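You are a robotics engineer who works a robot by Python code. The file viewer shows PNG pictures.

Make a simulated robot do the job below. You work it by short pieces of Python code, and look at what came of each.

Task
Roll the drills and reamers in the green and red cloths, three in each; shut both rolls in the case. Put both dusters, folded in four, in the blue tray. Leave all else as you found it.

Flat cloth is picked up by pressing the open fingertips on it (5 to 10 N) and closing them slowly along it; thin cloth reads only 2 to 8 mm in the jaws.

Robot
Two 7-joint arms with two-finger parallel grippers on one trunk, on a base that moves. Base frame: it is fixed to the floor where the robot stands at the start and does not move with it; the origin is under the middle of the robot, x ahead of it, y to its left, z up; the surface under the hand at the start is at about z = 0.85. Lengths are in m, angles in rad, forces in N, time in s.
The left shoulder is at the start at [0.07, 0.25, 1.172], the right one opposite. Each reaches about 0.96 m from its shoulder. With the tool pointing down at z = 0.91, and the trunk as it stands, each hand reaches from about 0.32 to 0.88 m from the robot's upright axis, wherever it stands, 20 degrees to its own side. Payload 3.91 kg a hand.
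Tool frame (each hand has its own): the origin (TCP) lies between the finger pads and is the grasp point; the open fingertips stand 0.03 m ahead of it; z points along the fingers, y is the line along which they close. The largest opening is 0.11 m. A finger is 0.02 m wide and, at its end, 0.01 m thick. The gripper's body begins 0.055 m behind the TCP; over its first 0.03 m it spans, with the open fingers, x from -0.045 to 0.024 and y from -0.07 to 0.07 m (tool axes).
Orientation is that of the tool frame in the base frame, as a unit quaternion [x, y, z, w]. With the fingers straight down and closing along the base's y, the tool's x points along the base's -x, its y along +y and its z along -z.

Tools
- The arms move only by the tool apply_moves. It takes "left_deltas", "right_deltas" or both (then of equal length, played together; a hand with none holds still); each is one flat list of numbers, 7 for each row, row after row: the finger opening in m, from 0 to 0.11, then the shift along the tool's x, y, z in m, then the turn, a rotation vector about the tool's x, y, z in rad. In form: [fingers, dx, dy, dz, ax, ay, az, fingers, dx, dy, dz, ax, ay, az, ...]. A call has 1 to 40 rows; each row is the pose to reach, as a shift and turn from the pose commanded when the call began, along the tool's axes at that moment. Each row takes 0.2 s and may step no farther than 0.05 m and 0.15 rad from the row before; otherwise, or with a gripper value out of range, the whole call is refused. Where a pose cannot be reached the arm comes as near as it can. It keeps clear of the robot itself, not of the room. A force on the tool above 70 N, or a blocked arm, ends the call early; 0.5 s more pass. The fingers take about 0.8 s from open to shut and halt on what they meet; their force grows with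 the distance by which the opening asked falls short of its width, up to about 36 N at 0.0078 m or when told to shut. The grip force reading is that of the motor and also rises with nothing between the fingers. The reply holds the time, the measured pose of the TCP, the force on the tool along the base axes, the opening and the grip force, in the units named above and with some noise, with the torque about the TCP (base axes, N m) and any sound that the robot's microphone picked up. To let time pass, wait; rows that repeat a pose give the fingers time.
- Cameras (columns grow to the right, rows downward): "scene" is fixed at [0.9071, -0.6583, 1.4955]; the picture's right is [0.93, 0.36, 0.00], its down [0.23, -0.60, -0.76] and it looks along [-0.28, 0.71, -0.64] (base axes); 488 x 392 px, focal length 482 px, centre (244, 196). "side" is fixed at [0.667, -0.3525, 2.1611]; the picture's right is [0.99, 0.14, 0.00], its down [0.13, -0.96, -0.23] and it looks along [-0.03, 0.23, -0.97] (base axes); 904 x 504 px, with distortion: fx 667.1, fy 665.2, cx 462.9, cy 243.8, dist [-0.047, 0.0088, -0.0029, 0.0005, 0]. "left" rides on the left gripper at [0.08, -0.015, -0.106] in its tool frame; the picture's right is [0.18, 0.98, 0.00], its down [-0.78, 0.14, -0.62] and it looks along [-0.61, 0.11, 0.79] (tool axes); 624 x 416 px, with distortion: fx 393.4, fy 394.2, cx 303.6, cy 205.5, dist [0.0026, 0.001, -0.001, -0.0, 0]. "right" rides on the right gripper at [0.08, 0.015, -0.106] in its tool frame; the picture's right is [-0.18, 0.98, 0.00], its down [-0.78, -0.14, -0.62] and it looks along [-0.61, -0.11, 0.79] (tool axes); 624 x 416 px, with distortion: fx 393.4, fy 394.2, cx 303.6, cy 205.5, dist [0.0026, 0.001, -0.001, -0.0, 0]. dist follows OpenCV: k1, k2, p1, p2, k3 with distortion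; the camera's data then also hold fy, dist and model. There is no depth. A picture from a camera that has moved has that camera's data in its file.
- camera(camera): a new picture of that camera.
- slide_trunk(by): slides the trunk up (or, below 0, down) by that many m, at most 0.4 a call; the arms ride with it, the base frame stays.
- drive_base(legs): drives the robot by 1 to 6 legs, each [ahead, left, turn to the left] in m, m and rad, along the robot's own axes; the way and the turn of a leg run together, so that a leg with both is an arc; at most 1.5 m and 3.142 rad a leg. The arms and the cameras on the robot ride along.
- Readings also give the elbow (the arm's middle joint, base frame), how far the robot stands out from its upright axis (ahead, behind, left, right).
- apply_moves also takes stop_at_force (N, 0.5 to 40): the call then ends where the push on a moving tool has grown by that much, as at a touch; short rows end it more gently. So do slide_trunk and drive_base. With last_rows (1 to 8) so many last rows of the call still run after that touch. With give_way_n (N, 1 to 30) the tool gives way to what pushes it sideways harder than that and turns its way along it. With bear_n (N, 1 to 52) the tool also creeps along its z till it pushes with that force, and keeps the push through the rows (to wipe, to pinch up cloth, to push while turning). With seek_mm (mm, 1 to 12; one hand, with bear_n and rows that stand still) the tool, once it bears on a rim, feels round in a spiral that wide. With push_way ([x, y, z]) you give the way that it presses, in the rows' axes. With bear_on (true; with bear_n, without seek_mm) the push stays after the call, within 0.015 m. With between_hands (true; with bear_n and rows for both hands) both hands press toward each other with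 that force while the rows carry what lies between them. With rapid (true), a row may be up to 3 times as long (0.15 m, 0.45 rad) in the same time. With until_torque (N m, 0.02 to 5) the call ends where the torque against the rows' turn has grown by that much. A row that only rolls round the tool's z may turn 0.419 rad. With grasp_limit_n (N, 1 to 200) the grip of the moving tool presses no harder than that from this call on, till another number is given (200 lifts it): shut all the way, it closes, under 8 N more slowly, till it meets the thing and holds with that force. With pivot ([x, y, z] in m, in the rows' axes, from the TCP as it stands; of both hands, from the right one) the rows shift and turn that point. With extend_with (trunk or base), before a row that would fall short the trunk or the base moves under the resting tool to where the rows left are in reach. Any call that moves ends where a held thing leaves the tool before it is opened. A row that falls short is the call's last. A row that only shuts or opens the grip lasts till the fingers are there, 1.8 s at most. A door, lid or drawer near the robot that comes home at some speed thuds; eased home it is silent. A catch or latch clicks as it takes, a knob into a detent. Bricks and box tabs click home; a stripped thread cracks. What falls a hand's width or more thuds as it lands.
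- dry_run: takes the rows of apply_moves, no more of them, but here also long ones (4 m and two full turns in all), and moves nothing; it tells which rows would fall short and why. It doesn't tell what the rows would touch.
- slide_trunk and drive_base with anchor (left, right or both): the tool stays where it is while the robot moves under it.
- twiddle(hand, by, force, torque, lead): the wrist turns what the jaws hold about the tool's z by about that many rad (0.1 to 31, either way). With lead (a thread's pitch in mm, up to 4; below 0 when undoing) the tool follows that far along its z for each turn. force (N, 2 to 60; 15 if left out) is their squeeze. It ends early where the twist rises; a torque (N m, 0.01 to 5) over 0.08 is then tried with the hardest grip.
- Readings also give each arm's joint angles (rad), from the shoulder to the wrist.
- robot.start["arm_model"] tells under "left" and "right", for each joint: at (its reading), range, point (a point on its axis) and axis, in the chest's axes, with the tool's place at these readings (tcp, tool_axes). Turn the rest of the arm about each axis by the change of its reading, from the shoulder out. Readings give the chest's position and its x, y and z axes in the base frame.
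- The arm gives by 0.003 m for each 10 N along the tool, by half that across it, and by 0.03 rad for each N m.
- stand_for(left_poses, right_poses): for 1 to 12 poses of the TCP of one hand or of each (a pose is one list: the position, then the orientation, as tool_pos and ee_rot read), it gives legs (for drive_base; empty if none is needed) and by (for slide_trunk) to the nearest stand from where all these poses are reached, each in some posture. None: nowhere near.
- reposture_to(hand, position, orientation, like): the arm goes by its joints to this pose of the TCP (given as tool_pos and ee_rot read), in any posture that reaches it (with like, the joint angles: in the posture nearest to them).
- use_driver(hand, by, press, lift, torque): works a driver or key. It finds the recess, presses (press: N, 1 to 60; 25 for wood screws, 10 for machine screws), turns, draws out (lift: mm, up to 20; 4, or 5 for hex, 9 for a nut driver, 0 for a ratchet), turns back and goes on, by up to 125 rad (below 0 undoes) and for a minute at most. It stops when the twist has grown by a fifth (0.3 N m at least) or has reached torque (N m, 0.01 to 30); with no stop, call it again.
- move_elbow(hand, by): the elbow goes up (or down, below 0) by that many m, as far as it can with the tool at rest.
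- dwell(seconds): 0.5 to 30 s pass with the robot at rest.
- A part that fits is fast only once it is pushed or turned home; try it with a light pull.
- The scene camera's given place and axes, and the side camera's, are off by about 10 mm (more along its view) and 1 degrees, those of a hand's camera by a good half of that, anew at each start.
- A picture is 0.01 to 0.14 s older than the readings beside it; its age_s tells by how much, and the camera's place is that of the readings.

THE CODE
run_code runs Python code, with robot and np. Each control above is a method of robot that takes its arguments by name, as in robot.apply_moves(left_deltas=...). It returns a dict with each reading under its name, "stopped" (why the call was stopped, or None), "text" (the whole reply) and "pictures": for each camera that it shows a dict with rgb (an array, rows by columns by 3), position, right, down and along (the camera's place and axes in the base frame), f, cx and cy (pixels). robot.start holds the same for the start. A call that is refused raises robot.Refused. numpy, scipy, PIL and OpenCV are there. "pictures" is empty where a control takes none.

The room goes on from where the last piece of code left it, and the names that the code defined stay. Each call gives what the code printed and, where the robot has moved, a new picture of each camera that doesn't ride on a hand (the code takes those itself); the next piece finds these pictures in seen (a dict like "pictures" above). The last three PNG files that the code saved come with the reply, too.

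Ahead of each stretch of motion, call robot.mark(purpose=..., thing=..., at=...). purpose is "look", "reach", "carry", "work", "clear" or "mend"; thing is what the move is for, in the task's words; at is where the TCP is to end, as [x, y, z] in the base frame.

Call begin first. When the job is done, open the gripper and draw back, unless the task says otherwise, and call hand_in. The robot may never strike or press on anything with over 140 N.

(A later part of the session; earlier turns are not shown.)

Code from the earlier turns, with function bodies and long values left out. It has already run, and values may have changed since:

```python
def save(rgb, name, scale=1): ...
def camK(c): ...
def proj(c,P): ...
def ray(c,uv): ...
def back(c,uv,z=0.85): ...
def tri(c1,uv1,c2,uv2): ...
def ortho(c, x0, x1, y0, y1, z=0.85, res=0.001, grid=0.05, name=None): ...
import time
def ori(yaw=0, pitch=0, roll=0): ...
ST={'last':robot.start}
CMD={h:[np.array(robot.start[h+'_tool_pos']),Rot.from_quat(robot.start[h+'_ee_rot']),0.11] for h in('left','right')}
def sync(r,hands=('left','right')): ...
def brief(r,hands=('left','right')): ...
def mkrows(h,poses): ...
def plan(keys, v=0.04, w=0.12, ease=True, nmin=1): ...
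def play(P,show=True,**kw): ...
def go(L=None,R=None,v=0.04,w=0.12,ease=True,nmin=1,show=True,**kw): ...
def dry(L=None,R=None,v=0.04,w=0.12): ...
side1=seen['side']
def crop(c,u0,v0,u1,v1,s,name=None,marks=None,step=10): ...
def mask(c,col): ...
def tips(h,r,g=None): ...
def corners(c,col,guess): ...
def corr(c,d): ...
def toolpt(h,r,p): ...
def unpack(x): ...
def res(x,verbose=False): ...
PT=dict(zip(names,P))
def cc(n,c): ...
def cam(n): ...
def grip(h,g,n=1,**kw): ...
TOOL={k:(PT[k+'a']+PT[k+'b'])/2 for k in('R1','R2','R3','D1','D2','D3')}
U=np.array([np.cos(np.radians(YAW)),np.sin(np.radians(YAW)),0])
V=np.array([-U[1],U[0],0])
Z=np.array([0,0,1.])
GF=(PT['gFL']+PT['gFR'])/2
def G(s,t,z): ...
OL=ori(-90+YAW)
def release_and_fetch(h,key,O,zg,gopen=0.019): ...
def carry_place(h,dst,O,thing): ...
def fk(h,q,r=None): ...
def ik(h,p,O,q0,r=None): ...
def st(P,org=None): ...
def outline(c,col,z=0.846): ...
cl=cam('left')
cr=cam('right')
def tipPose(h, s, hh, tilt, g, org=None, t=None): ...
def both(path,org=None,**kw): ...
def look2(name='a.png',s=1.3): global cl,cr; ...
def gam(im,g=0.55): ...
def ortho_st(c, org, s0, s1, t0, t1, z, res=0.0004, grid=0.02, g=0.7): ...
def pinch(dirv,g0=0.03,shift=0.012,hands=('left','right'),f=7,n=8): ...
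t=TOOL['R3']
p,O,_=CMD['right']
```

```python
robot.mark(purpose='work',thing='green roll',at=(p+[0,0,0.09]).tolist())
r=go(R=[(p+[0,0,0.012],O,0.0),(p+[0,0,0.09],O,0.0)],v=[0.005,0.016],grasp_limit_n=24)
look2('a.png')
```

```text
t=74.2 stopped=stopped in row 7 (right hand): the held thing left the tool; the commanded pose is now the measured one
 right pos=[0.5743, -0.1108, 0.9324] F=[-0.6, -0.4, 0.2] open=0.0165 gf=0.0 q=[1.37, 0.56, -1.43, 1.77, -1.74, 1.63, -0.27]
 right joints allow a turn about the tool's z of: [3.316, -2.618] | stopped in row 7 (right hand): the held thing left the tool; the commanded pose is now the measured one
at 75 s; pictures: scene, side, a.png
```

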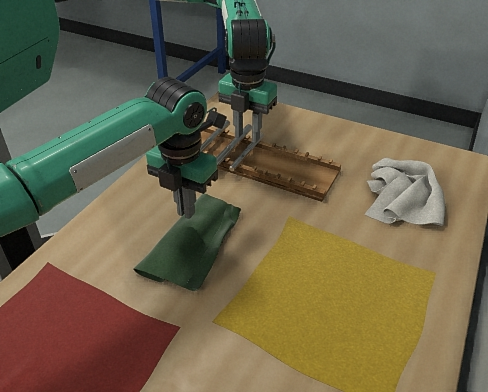

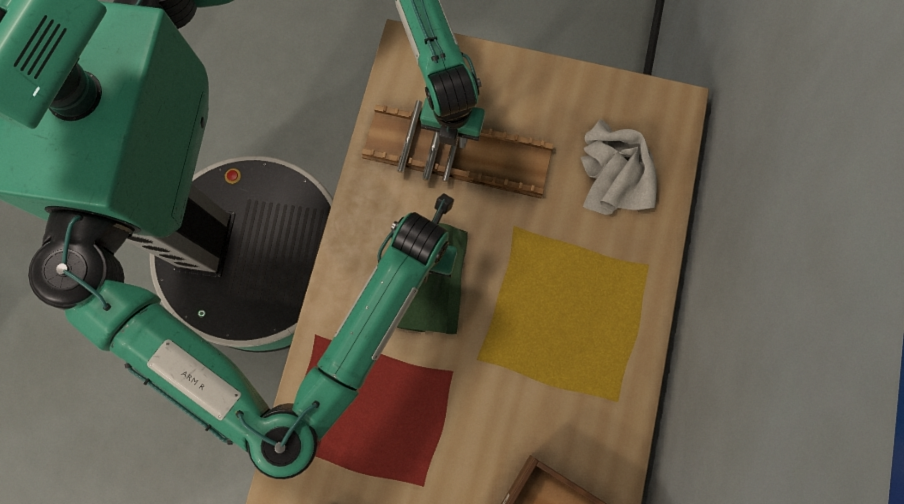

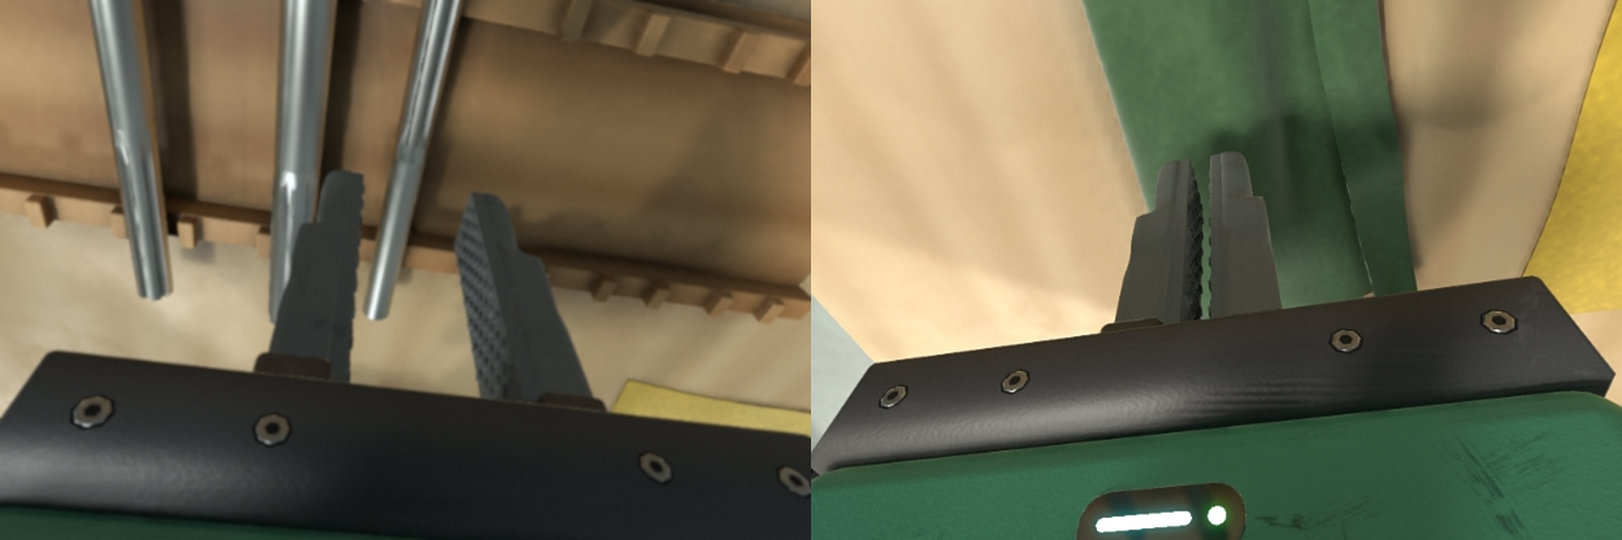

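```python
RF=(PT['rFL']+PT['rFR'])/2; RF[2]=0
def Rd(s,t,z): return RF-s*U+t*V+z*Z
t=TOOL['R3']; OK=ori(-95.3)
print(proj(cl,[PT['R3b'],TOOL['R3']])*1.3)
pr=CMD['right'][0].copy()
robot.mark(purpose='reach',thing='reamer',at=[t[0],t[1],0.895])
r=go(L=[([t[0],t[1],0.92],OK,0.026),([t[0],t[1],0.8955],OK,0.026)],R=[(pr+[-0.02,-0.10,0.04],OL,0.03),([0.50,-0.33,0.99],OL,0.03)],v=0.04,grasp_limit_n=200)
c=cam('left'); save(c['rgb'],'l.png',1.2)
r=grip('left',0.0)
```

```text
[[372.49152907 317.51847693]
 [406.07333781 160.30971803]]
t=77.2 stopped=None
 left pos=[0.5906, 0.1548, 0.8955] F=[0.1, -0.1, 0.1] open=0.0271 gf=0.0 q=[1.34, 0.64, -1.48, 1.73, 1.37, -1.55, -0.58]
 right pos=[0.5005, -0.331, 0.9902] F=[-0.5, -1.0, 0.3] open=0.0306 gf=0.0 q=[1.38, 1.14, -1.31, 2.05, -1.61, 1.68, -0.56]
 left joints allow a turn about the tool's z of: [2.443, -3.665] | right joints allow a turn about the tool's z of: [3.491, -2.443]
t=78.2 stopped=None
 left pos=[0.5909, 0.154, 0.8957] F=[0.6, -0.2, -0.1] open=0.0117 gf=35.7 q=[1.34, 0.64, -1.48, 1.73, 1.37, -1.56, -0.58]
 left joints allow a turn about the tool's z of: [2.443, -3.665]
at 78 s; pictures: scene, side, l.png
```

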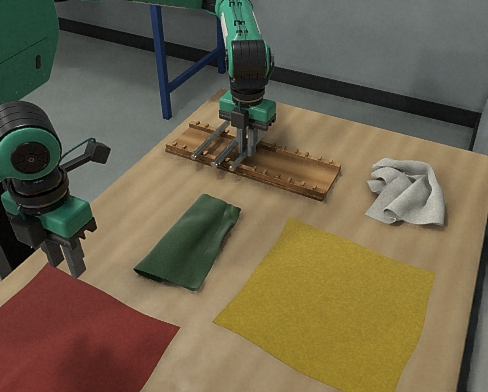

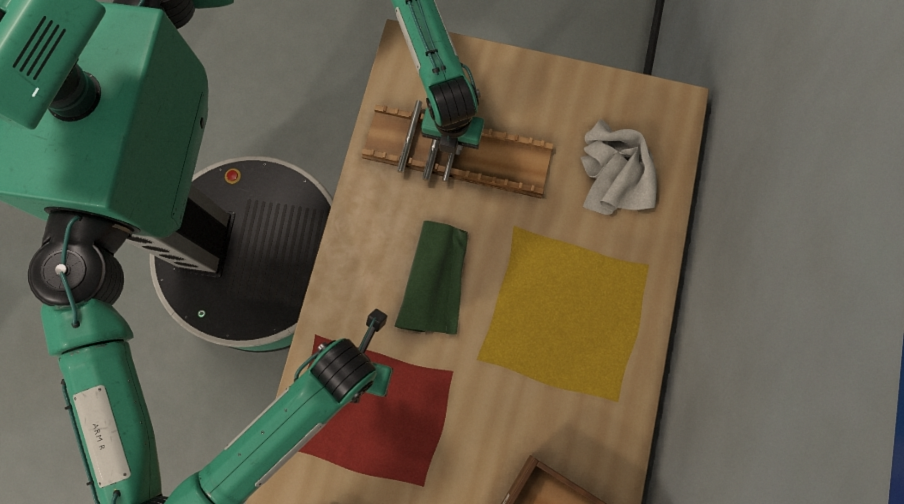

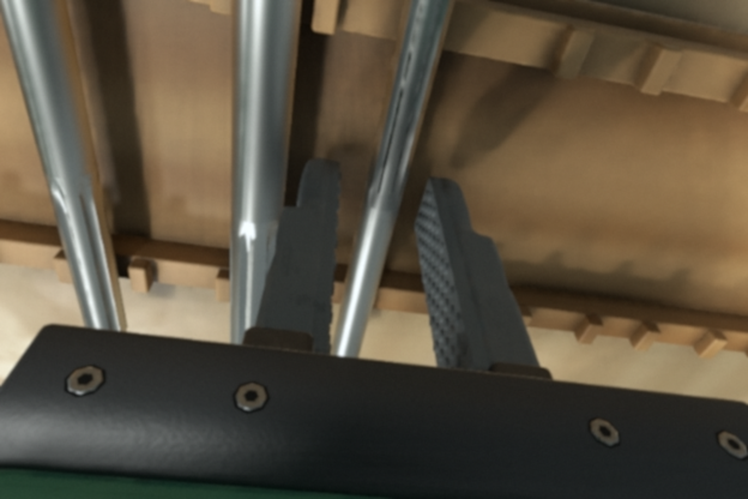

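```python
p=CMD['left'][0].copy()
robot.mark(purpose='carry',thing='reamer',at=Rd(0.058,0,0.877).tolist())
go(L=[(p+[0,0,0.025],OK,0),(p+[-0.005,-0.10,0.06],OL,0)],v=[0.025,0.04],show=False)
r=robot.drive_base(legs=[[0,-0.30,0]]); ST['last']=r; sync(r); brief(r); print(r['robot x, y, heading'],r['chest position'])
look2()
```

```text
t=82.3 stopped=None
 left pos=[0.586, -0.2506, 0.9552] F=[0.0, 0.1, -1.2] open=0.0117 gf=35.7 q=[1.42, 0.42, -1.44, 1.67, 1.44, -1.65, -0.45]
 right pos=[0.5, -0.6353, 0.9899] F=[-0.6, -0.9, 0.3] open=0.0306 gf=0.1 q=[1.38, 1.14, -1.31, 2.05, -1.61, 1.68, -0.56]
[0.0023, -0.3036, -0.001] [0.0045, -0.305, 1.1725]
at 82 s; pictures: scene, side, a.png
```

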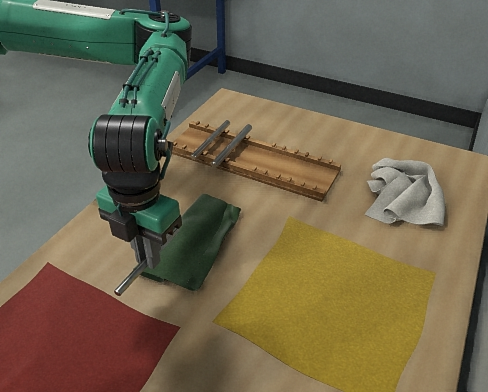

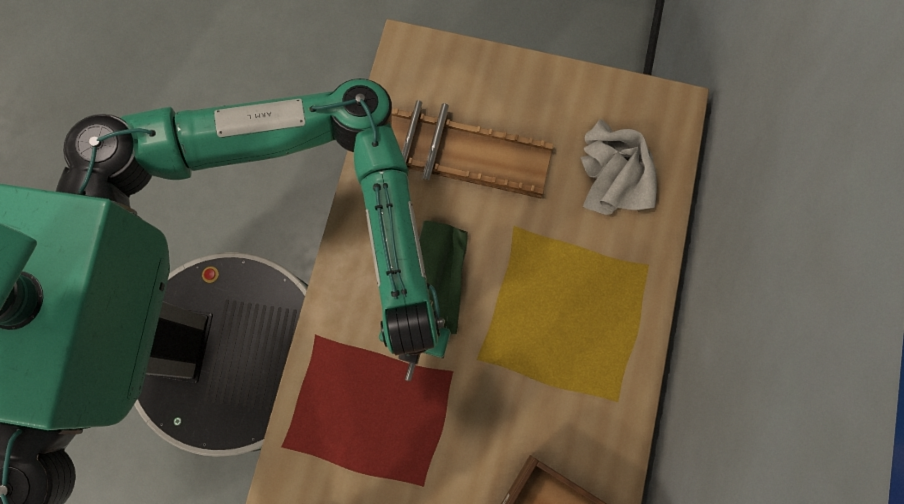

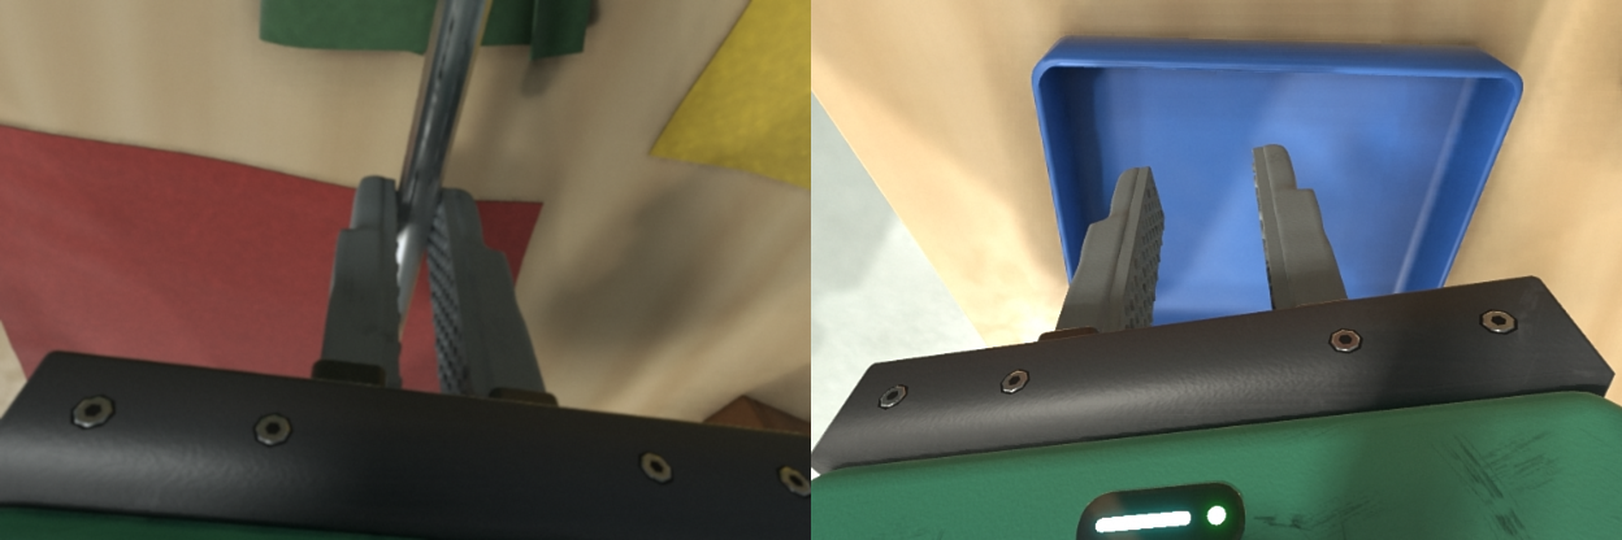

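```python
cr_tray=cr
print(back(cl,[(543/1.3,203/1.3),(650/1.3,153/1.3)],0.846).round(4),PT['rFL'].round(4),PT['yNR'].round(4))
sd=cc('side',seen['side'])
o=st(outline(cc('side',side1),'red'),RF); o=np.vstack([o,st(outline(sd,'red'),RF)])
o=st(outline(sd,'red'),RF)
for s in (0.02,0.08,0.14,0.2,0.26):
    m=o[np.abs(o[:,0]-s)<0.01]; print('s',s,m[m[:,1]<-0.08,1].mean().round(4),m[m[:,1]>0.08,1].mean().round(4))
for t in (-0.085,-0.04,0,0.04,0.085):
    m=o[np.abs(o[:,1]-t)<0.01]; print('t',t,m[m[:,0]<0.1,0].mean().round(4),m[m[:,0]>0.1,0].mean().round(4))
```

```text
[[ 0.6532 -0.2904  0.846 ]
 [ 0.6941 -0.2627  0.846 ]] [ 0.6529 -0.2951  0.8461] [ 0.6963 -0.267   0.8461]
s 0.02 -0.1115 0.1044
s 0.08 -0.1152 0.0916
s 0.14 -0.1167 0.1038
s 0.2 -0.1104 0.105
s 0.26 -0.1094 0.1069
t -0.085 0.0003 0.2743
t -0.04 -0.0036 0.2728
t 0 -0.0073 0.2733
t 0.04 -0.0045 0.272
t 0.085 0.0528 0.2735
at 82 s; pictures: none, as the robot has not moved
```

```python
RF=RF+[0,0.003,0]
for k in('R1','R2'): TOOL[k]=TOOL[k]+[0,0.003,0]
robot.mark(purpose='carry',thing='reamer',at=Rd(0.058,-0.004,0.877).tolist())
go(L=[(Rd(0.058,0.02,0.92),OL,0),(Rd(0.058,-0.004,0.90),OL,0),(Rd(0.058,-0.004,0.883),OL,0)],v=[0.045,0.03,0.016],show=False)
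r=go(L=[(Rd(0.058,-0.004,0.872),OL,0)],v=0.003,ease=False,stop_at_force=3)
def release_and_hover(h,key,O,gopen):
    p=CMD[h][0].copy(); q=CMD[h][1]; t=TOOL[key]
    robot.mark(purpose='clear',thing='reamer',at=(p+[0,0,0.001]).tolist())
    play({h:[(p+[0,0,0.0007],q,gopen)]*2},show=False)
    robot.mark(purpose='reach',thing='reamer',at=[t[0],t[1],0.896])
    a=np.array([p[0],p[1],0.91]); b=np.array([t[0],t[1],0.925])
    k=[(a,q,gopen),(a*0.85+b*0.15+[0,0,0.03],O,0.034),(a*0.15+b*0.85+[0,0,0.022],O,0.034),(b,O,0.034),([t[0],t[1],0.897],O,0.034)]
    return play(plan({h:k},v=[0.025,0.045,0.048,0.035,0.02]))
if r['stopped'] and r['left_tool_pos'][2]<0.882:
    r=release_and_hover('left','R2',OK,0.019)
    c=cam('left'); save(c['rgb'],'l.png',1.2)
```

```text
t=85.2 stopped=stopped in row 4 (left hand): the force on the tool changed by as much as was asked; the commanded pose now lies on the row's line, as far along as the tool got
 left pos=[0.5826, -0.3981, 0.8765] F=[-0.3, 0.2, 0.8] open=0.0117 gf=35.8 q=[1.34, 0.07, -1.52, 1.37, 1.33, -1.55, -0.39]
 left joints allow a turn about the tool's z of: [2.618, -3.665] | stopped in row 4 (left hand): the force on the tool changed by as much as was asked; the commanded pose now lies on the row's line, as far along as the tool got
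t=91.4 stopped=None
 left pos=[0.5521, 0.1633, 0.8955] F=[0.0, -0.1, -0.4] open=0.0337 gf=0.1 q=[1.28, 1.24, -1.43, 1.72, 1.45, -1.45, -1.17]
 left joints allow a turn about the tool's z of: [1.745, -4.189]
at 91 s; pictures: scene, side, l.png
```

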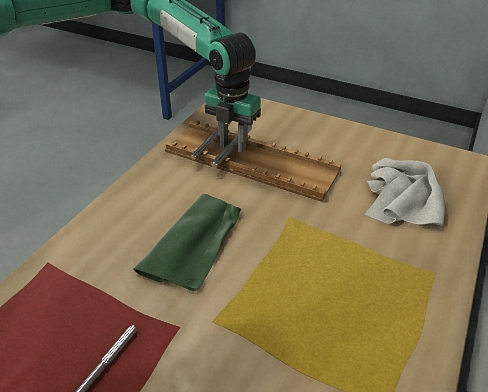

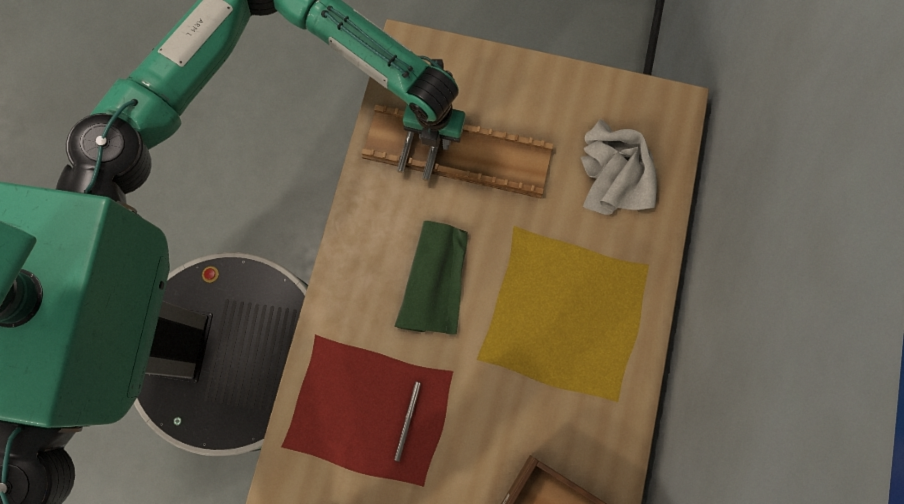

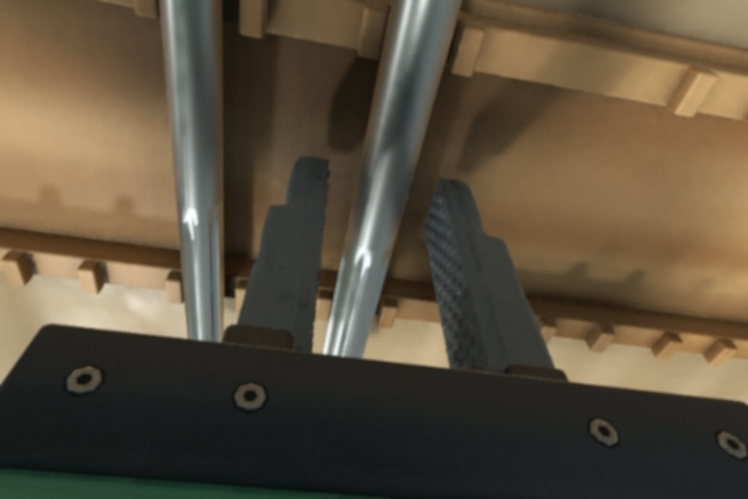

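```python
r=grip('left',0.0)
assert 0.013<r['left_opening']<0.018
r=carry_place('left',Rd(0.0855,-0.004,0),OL,'reamer')
if r['stopped'] and r['left_tool_pos'][2]<0.882:
    r=release_and_hover('left','R1',OK,0.0215)
    c=cam('left'); save(c['rgb'],'l.png',1.0)
    r=grip('left',0.0)
```

```text
t=91.9 stopped=None
 left pos=[0.552, 0.1633, 0.8954] F=[-0.6, 0.1, 0.1] open=0.0158 gf=36.0 q=[1.28, 1.24, -1.43, 1.72, 1.45, -1.45, -1.17]
 left joints allow a turn about the tool's z of: [1.745, -4.189]
t=98.1 stopped=stopped in row 4 (left hand): the force on the tool changed by as much as was asked; the commanded pose now lies on the row's line, as far along as the tool got
 left pos=[0.5556, -0.3968, 0.876] F=[-0.3, 0.2, -2.2] open=0.0158 gf=36.5 q=[1.31, 0.09, -1.52, 1.46, 1.31, -1.57, -0.32]
 left joints allow a turn about the tool's z of: [2.618, -3.491] | stopped in row 4 (left hand): the force on the tool changed by as much as was asked; the commanded pose now lies on the row's line, as far along as the tool got
t=103.8 stopped=None
 left pos=[0.4967, 0.1687, 0.8968] F=[-0.1, 0.1, 0.0] open=0.0341 gf=0.2 q=[1.22, 1.36, -1.39, 1.88, 1.45, -1.43, -1.14]
 left joints allow a turn about the tool's z of: [1.745, -4.014]
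t=104.4 stopped=None
 left pos=[0.4968, 0.1685, 0.8969] F=[0.2, 0.4, -0.2] open=0.0136 gf=35.6 q=[1.22, 1.37, -1.39, 1.89, 1.45, -1.43, -1.13]
 left joints allow a turn about the tool's z of: [1.745, -4.014]
at 104 s; pictures: scene, side, l.png
```

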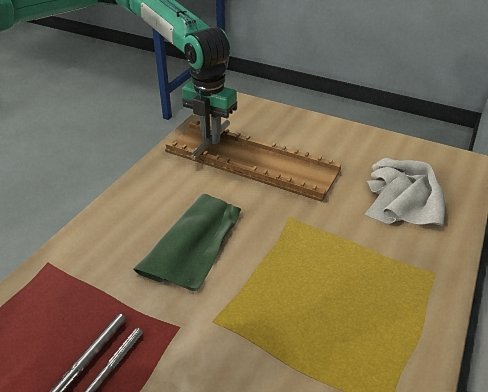

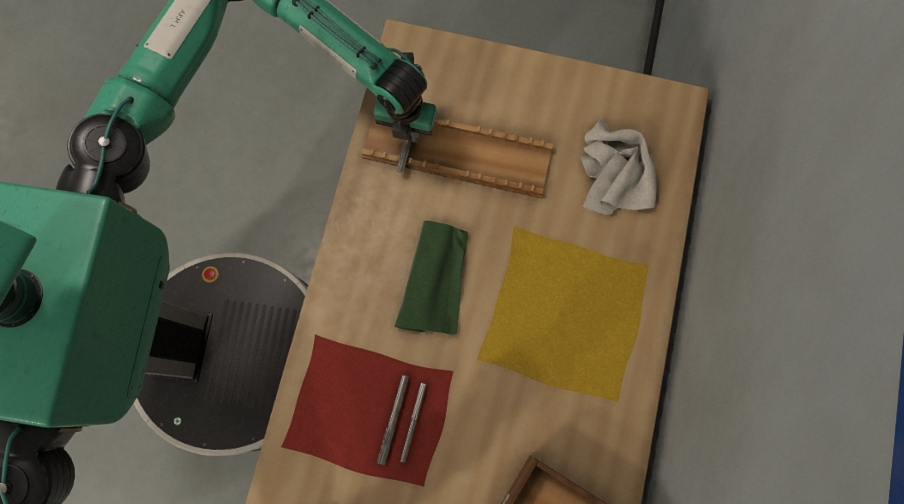

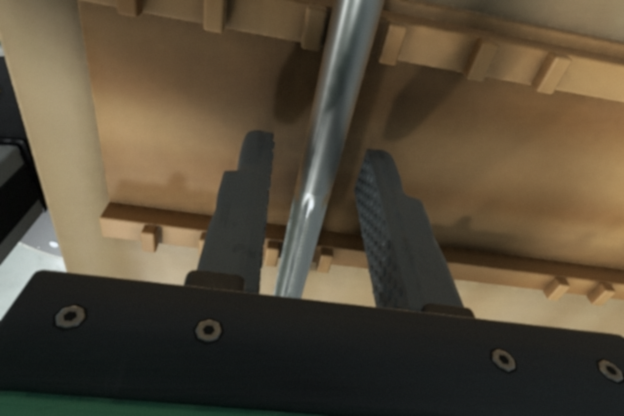

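```python
r=carry_place('left',Rd(0.116,-0.004,0),OL,'reamer')
if r['stopped'] and r['left_tool_pos'][2]<0.882:
    p=CMD['left'][0].copy()
    robot.mark(purpose='clear',thing='reamer',at=(p+[0,0,0.001]).tolist())
    play({'left':[(p+[0,0,0.0007],OL,0.02)]*2},show=False)
    robot.mark(purpose='reach',thing='reamers',at=Rd(0.084,-0.004,0.879).tolist())
    r=go(L=[([p[0],p[1],0.899],OL,0.02),(Rd(0.10,-0.004,0.908),OL,0.07),(Rd(0.084,-0.004,0.903),OL,0.10)],v=0.012)
    cl=cam('left')
    save(ortho_st(cl,RF,-0.01,0.17,-0.13,0.06,0.853,res=0.0003,g=1),'b.png')
```

```text
t=110.6 stopped=stopped in row 4 (left hand): the force on the tool changed by as much as was asked; the commanded pose now lies on the row's line, as far along as the tool got
 left pos=[0.5258, -0.3913, 0.877] F=[0.2, 0.1, -0.8] open=0.0136 gf=36.0 q=[1.29, 0.12, -1.51, 1.57, 1.29, -1.59, -0.24]
 left joints allow a turn about the tool's z of: [2.793, -3.491] | stopped in row 4 (left hand): the force on the tool changed by as much as was asked; the commanded pose now lies on the row's line, as far along as the tool got
t=113.0 stopped=None
 left pos=[0.5571, -0.3959, 0.9025] F=[0.1, 0.0, 0.0] open=0.1001 gf=0.0 q=[1.33, 0.09, -1.47, 1.48, 1.33, -1.62, -0.31]
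 left joints allow a turn about the tool's z of: [2.618, -3.491]
at 113 s; pictures: scene, side, b.png
```

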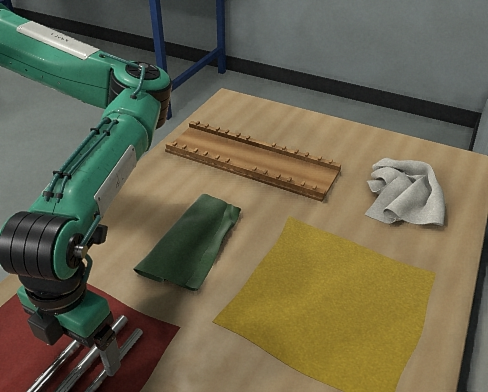

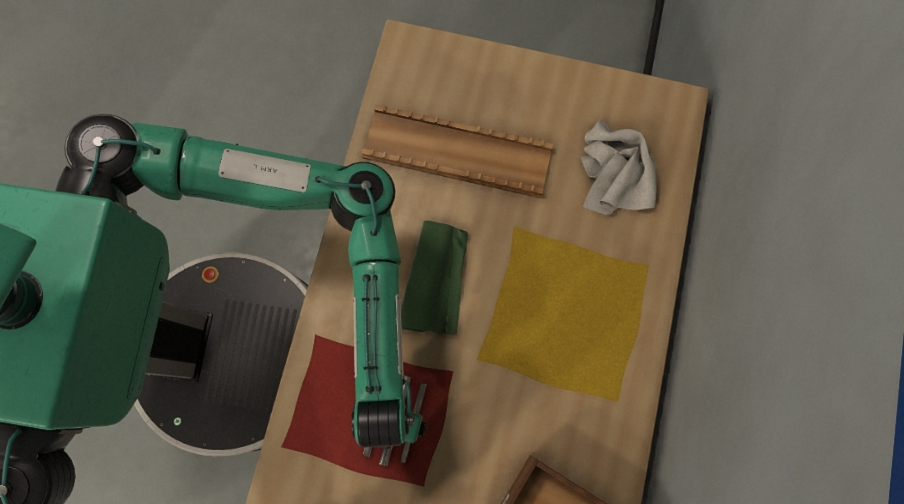

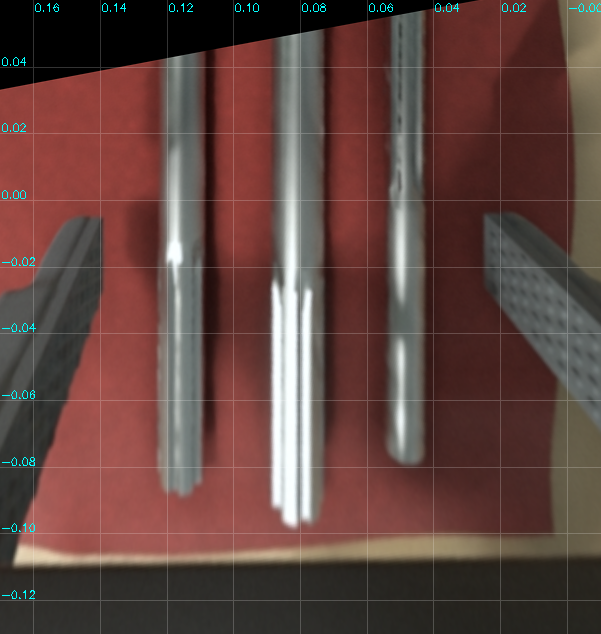

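```python
pa=Rd(0.084,-0.004,0.8815); pb=Rd(0.084,-0.004,0.877)
r=go(L=[(pa,OL,0.10)],v=0.012,show=False)
robot.mark(purpose='work',thing='reamers',at=pb.tolist())
r=play({'left':[(pa,OL,g) for g in (0.088,0.078,0.069,0.061,0.055,0.050,0.046,0.042,0.039,0.039)]},grasp_limit_n=20)
cl=cam('left'); save(cl['rgb'],'a.png',1.2)
r=play({'left':[(pa+(pb-pa)*f,OL,g) for f,g in ((0.33,0.038),(0.66,0.035),(1,0.032),(1,0.029),(1,0.026),(1,0.026),(1,0.026))]})
cl=cam('left'); save(cl['rgb'],'b.png',1.2)
```

```text
t=117.8 stopped=None
 left pos=[0.5566, -0.396, 0.8812] F=[-0.1, -0.7, -0.2] open=0.0427 gf=10.6 q=[1.3, 0.09, -1.49, 1.46, 1.3, -1.6, -0.32]
 left joints allow a turn about the tool's z of: [2.618, -3.491]
t=119.7 stopped=None
 left pos=[0.5569, -0.3956, 0.8769] F=[0.5, 0.0, -0.2] open=0.0266 gf=3.4 q=[1.3, 0.09, -1.49, 1.46, 1.29, -1.59, -0.32]
 left joints allow a turn about the tool's z of: [2.618, -3.491]
at 120 s; pictures: scene, side, a.png, b.png
```

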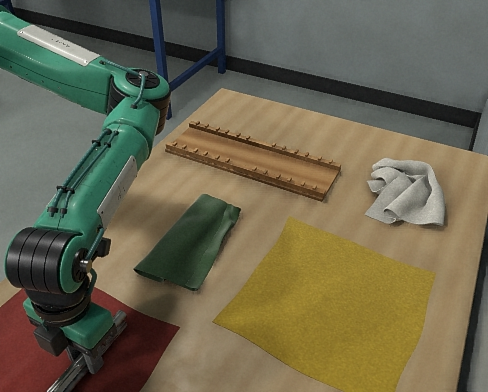

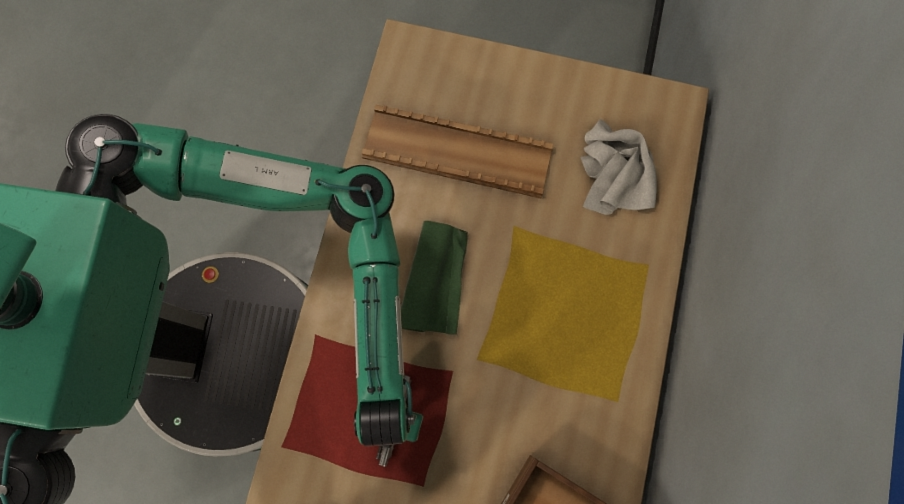

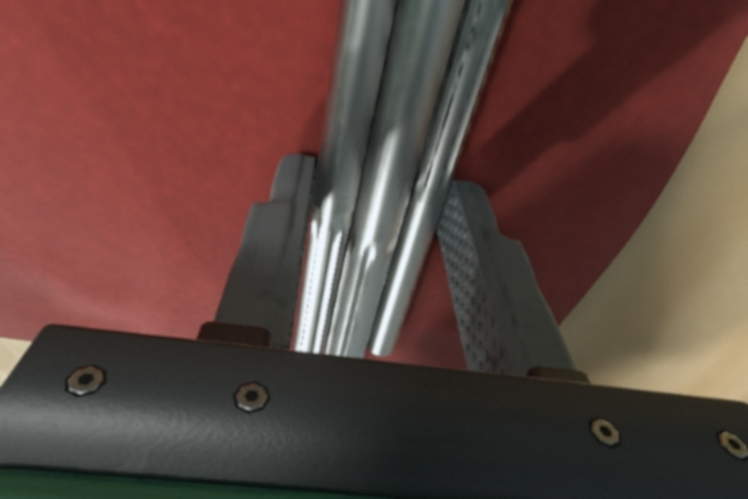

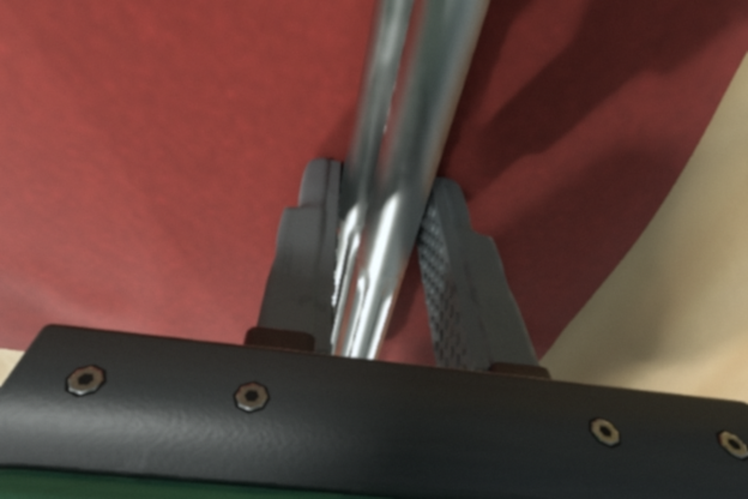

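```python
robot.mark(purpose='clear',thing='reamers',at=pb.tolist())
r=play({'left':[(pb+[0,0,0.0005],OL,g) for g in (0.030,0.034,0.037,0.037)]},grasp_limit_n=200)
c1=cam('left'); time.sleep(1.5); c2=cam('left')
save(np.hstack([c1['rgb'],c2['rgb']]),'a.png',1.3)
```

```text
t=120.7 stopped=None
 left pos=[0.5573, -0.3962, 0.8778] F=[0.2, -0.1, -0.3] open=0.0367 gf=0.1 q=[1.3, 0.09, -1.49, 1.46, 1.3, -1.6, -0.32]
 left joints allow a turn about the tool's z of: [2.618, -3.491]
at 121 s; pictures: scene, side, a.png
```

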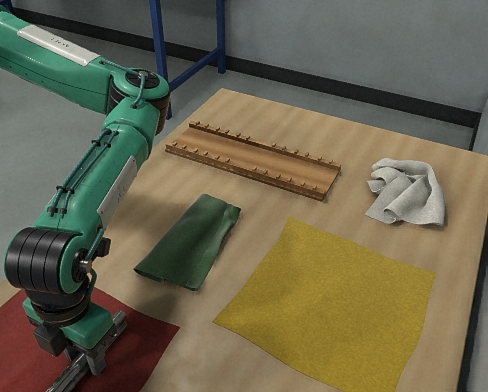

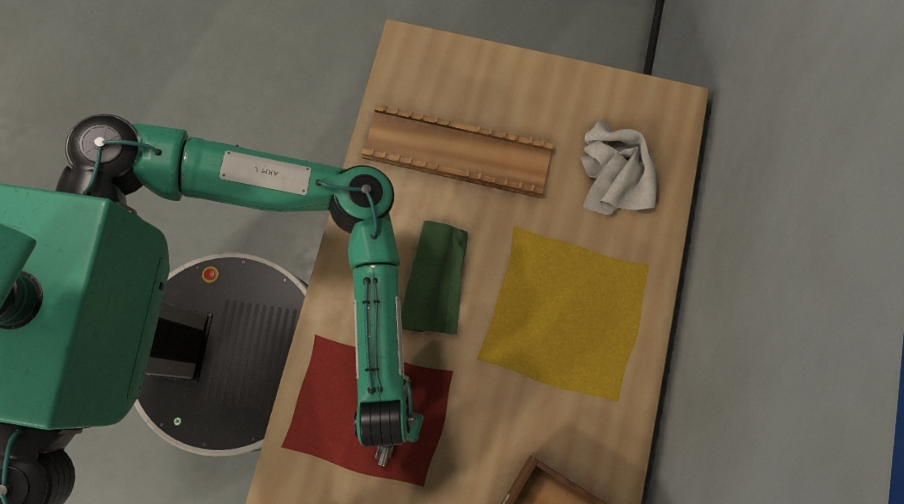

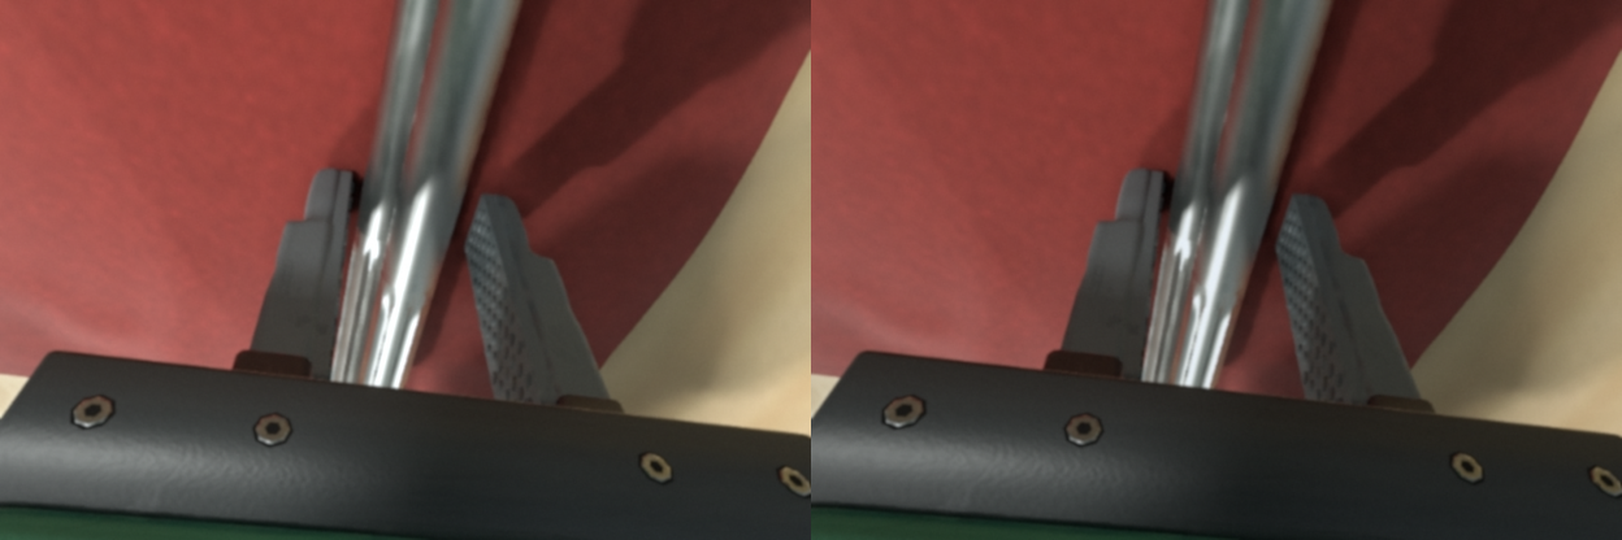

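```python
TT={'left':0.084,'right':-0.090}
robot.mark(purpose='reach',thing='red cloth',at=Rd(0.018,0.084,0.88).tolist())
r=go(L=[(Rd(0.084,-0.004,0.92),OL,0.037),(Rd(0.045,0.06,0.925),OL,0.03),(Rd(0.018,0.084,0.91),OL,0.028),(Rd(0.018,0.084,0.882),OL,0.028)],
     R=[([0.52,-0.61,0.985],OL,0.03),(Rd(0.04,-0.125,0.945),OL,0.03),(Rd(0.018,-0.09,0.912),OL,0.028),(Rd(0.018,-0.09,0.884),OL,0.028)],v=[0.02,0.04,0.03,0.015])
look2('a.png')
```

```text
t=123.4 stopped=None
 left pos=[0.6322, -0.3148, 0.8813] F=[0.2, 0.2, 0.0] open=0.0297 gf=0.0 q=[1.32, 0.22, -1.45, 1.36, 1.31, -1.57, -0.55]
 right pos=[0.6122, -0.4869, 0.8837] F=[-0.3, -0.6, -0.3] open=0.0275 gf=0.0 q=[1.28, 0.66, -1.41, 1.66, -1.81, 1.57, -0.48]
 left joints allow a turn about the tool's z of: [2.443, -3.665] | right joints allow a turn about the tool's z of: [3.665, -2.443]
at 123 s; pictures: scene, side, a.png
```

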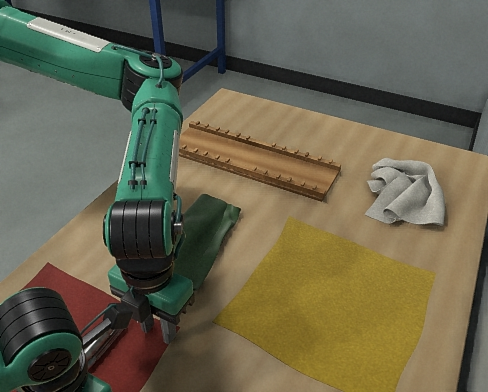

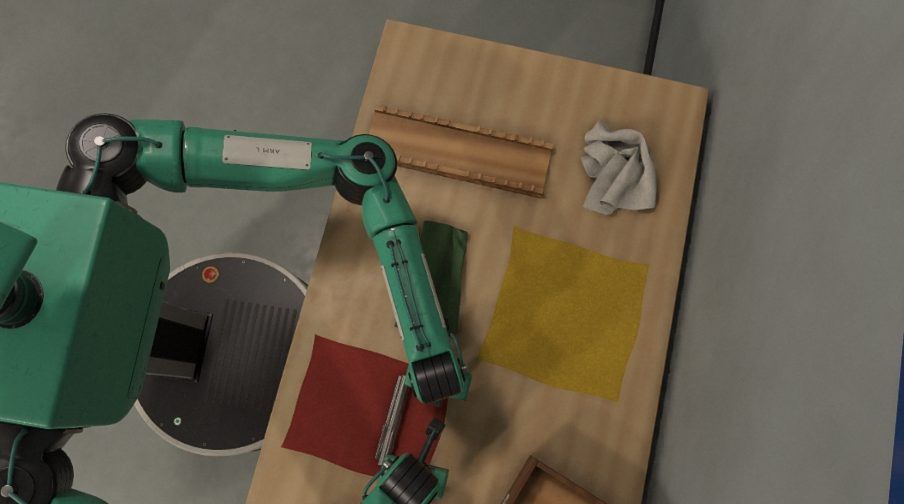

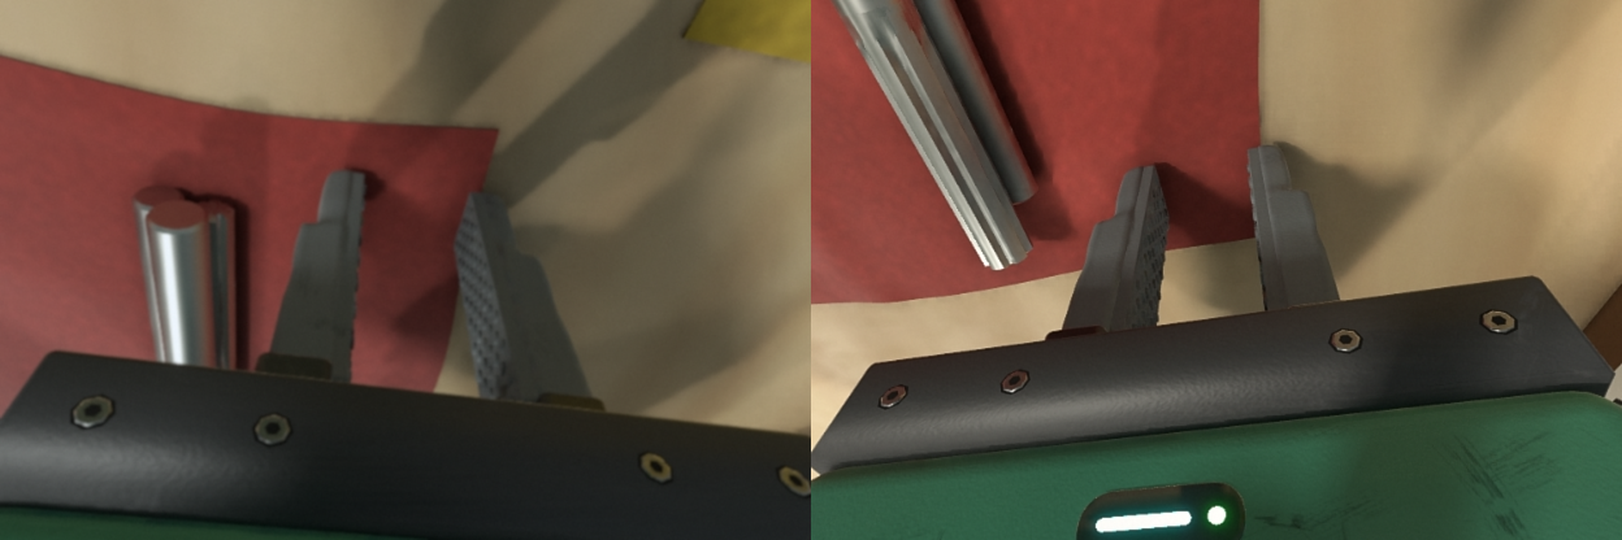

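```python
print(st(back(cl,[(497/1.3,129/1.3),(474/1.3,192/1.3),(455/1.3,300/1.3)],0.846),RF))
print(st(back(cr,[(449/1.3,100/1.3),(447/1.3,145/1.3)],0.849),RF))
print(st(back(cl,[(176/1.3,213/1.3)],0.866),RF), st(back(cr,[(196/1.3,258/1.3)],0.868),RF))
robot.mark(purpose='work',thing='red cloth',at=Rd(0.034,0.084,0.876).tolist())
go(L=[(Rd(0.020,0.084,0.8785),OL,0.028)],R=[(Rd(0.019,-0.09,0.881),OL,0.028)],v=0.01,show=False)
r=pinch(-U,g0=0.028,shift=0.014)
look2('b.png')
```

```text
[[ 0.0002608   0.11190613]
 [ 0.00099789  0.09179706]
 [-0.0044156   0.04902925]]
[[-0.00139899 -0.06612155]
 [ 0.0008126  -0.08000208]]
[[0.08121148 0.08216158]] [[ 0.08371184 -0.09472366]]
t=127.4 stopped=None
 left pos=[0.6166, -0.3141, 0.8755] F=[1.9, -2.2, 6.2] open=0.0022 gf=33.2 q=[1.31, 0.24, -1.47, 1.42, 1.31, -1.56, -0.5]
 right pos=[0.5986, -0.485, 0.8788] F=[1.5, 2.0, 6.0] open=0.0024 gf=10.9 q=[1.27, 0.67, -1.42, 1.7, -1.82, 1.56, -0.45]
 left joints allow a turn about the tool's z of: [2.443, -3.84] | right joints allow a turn about the tool's z of: [3.491, -2.443]
at 127 s; pictures: scene, side, b.png
```

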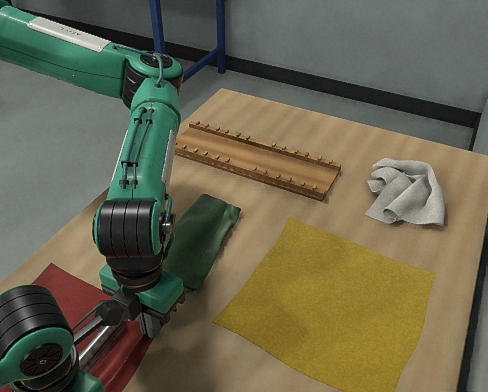

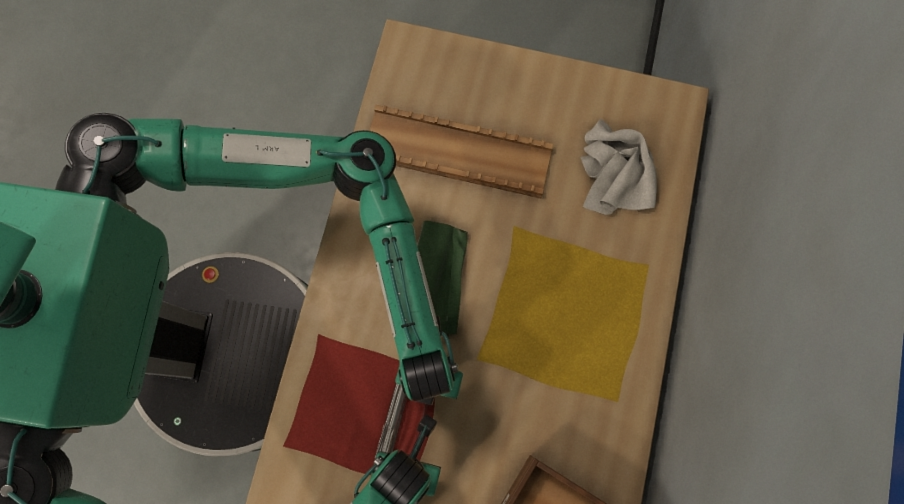

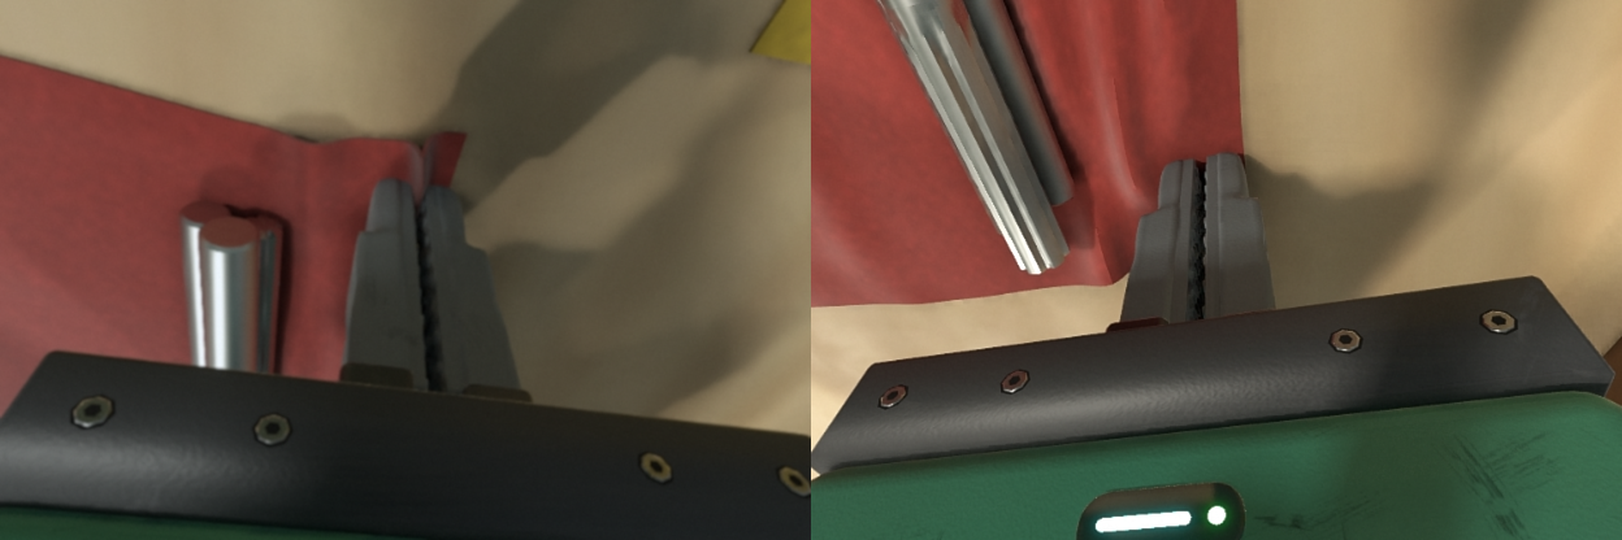

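```python
cr=cam('right'); cl=cam('left')
save(np.hstack([gam(crop(cl,220,60,400,260,4),0.7),gam(crop(cr,190,40,370,240,4),0.7)]),'b.png')
rr_=robot.camera(camera='right'); print({k:v for k,v in rr_.items() if k not in('pictures',)})
```

```text
{'stopped': None, 'text': 'taken', 'taken': ''}
at 127 s; pictures: b.png
```

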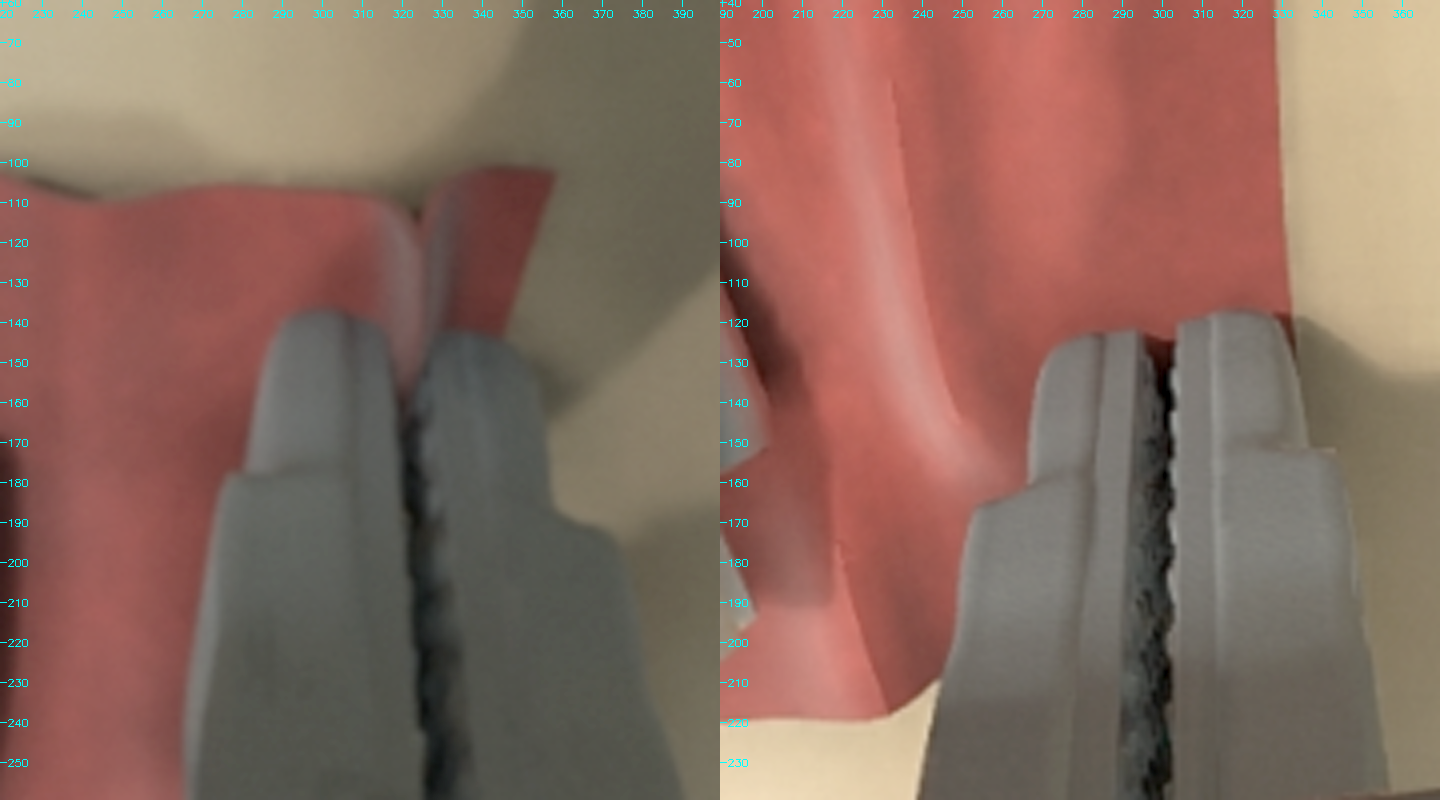

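```python
robot.mark(purpose='mend',thing='red cloth',at=Rd(0.02,-0.09,0.88).tolist())
p,O,_=CMD['right']
r=play({'right':[(p+U*0.022*i/4,O,0.0) for i in range(1,5)]},bear_n=4,show=False)
p=CMD['right'][0].copy()
r=go(R=[(p+[0,0,0.008],OL,0.005),(Rd(0.019,-0.088,0.887),OL,0.033),(Rd(0.02,-0.088,0.883),OL,0.033)],v=0.004)
look2('b.png')
```

```text
t=130.2 stopped=None
 right pos=[0.6121, -0.4894, 0.8813] F=[-0.3, -0.4, 0.2] open=0.0328 gf=0.0 q=[1.27, 0.66, -1.41, 1.65, -1.81, 1.56, -0.48]
 right joints allow a turn about the tool's z of: [3.665, -2.443]
at 130 s; pictures: scene, side, b.png
```

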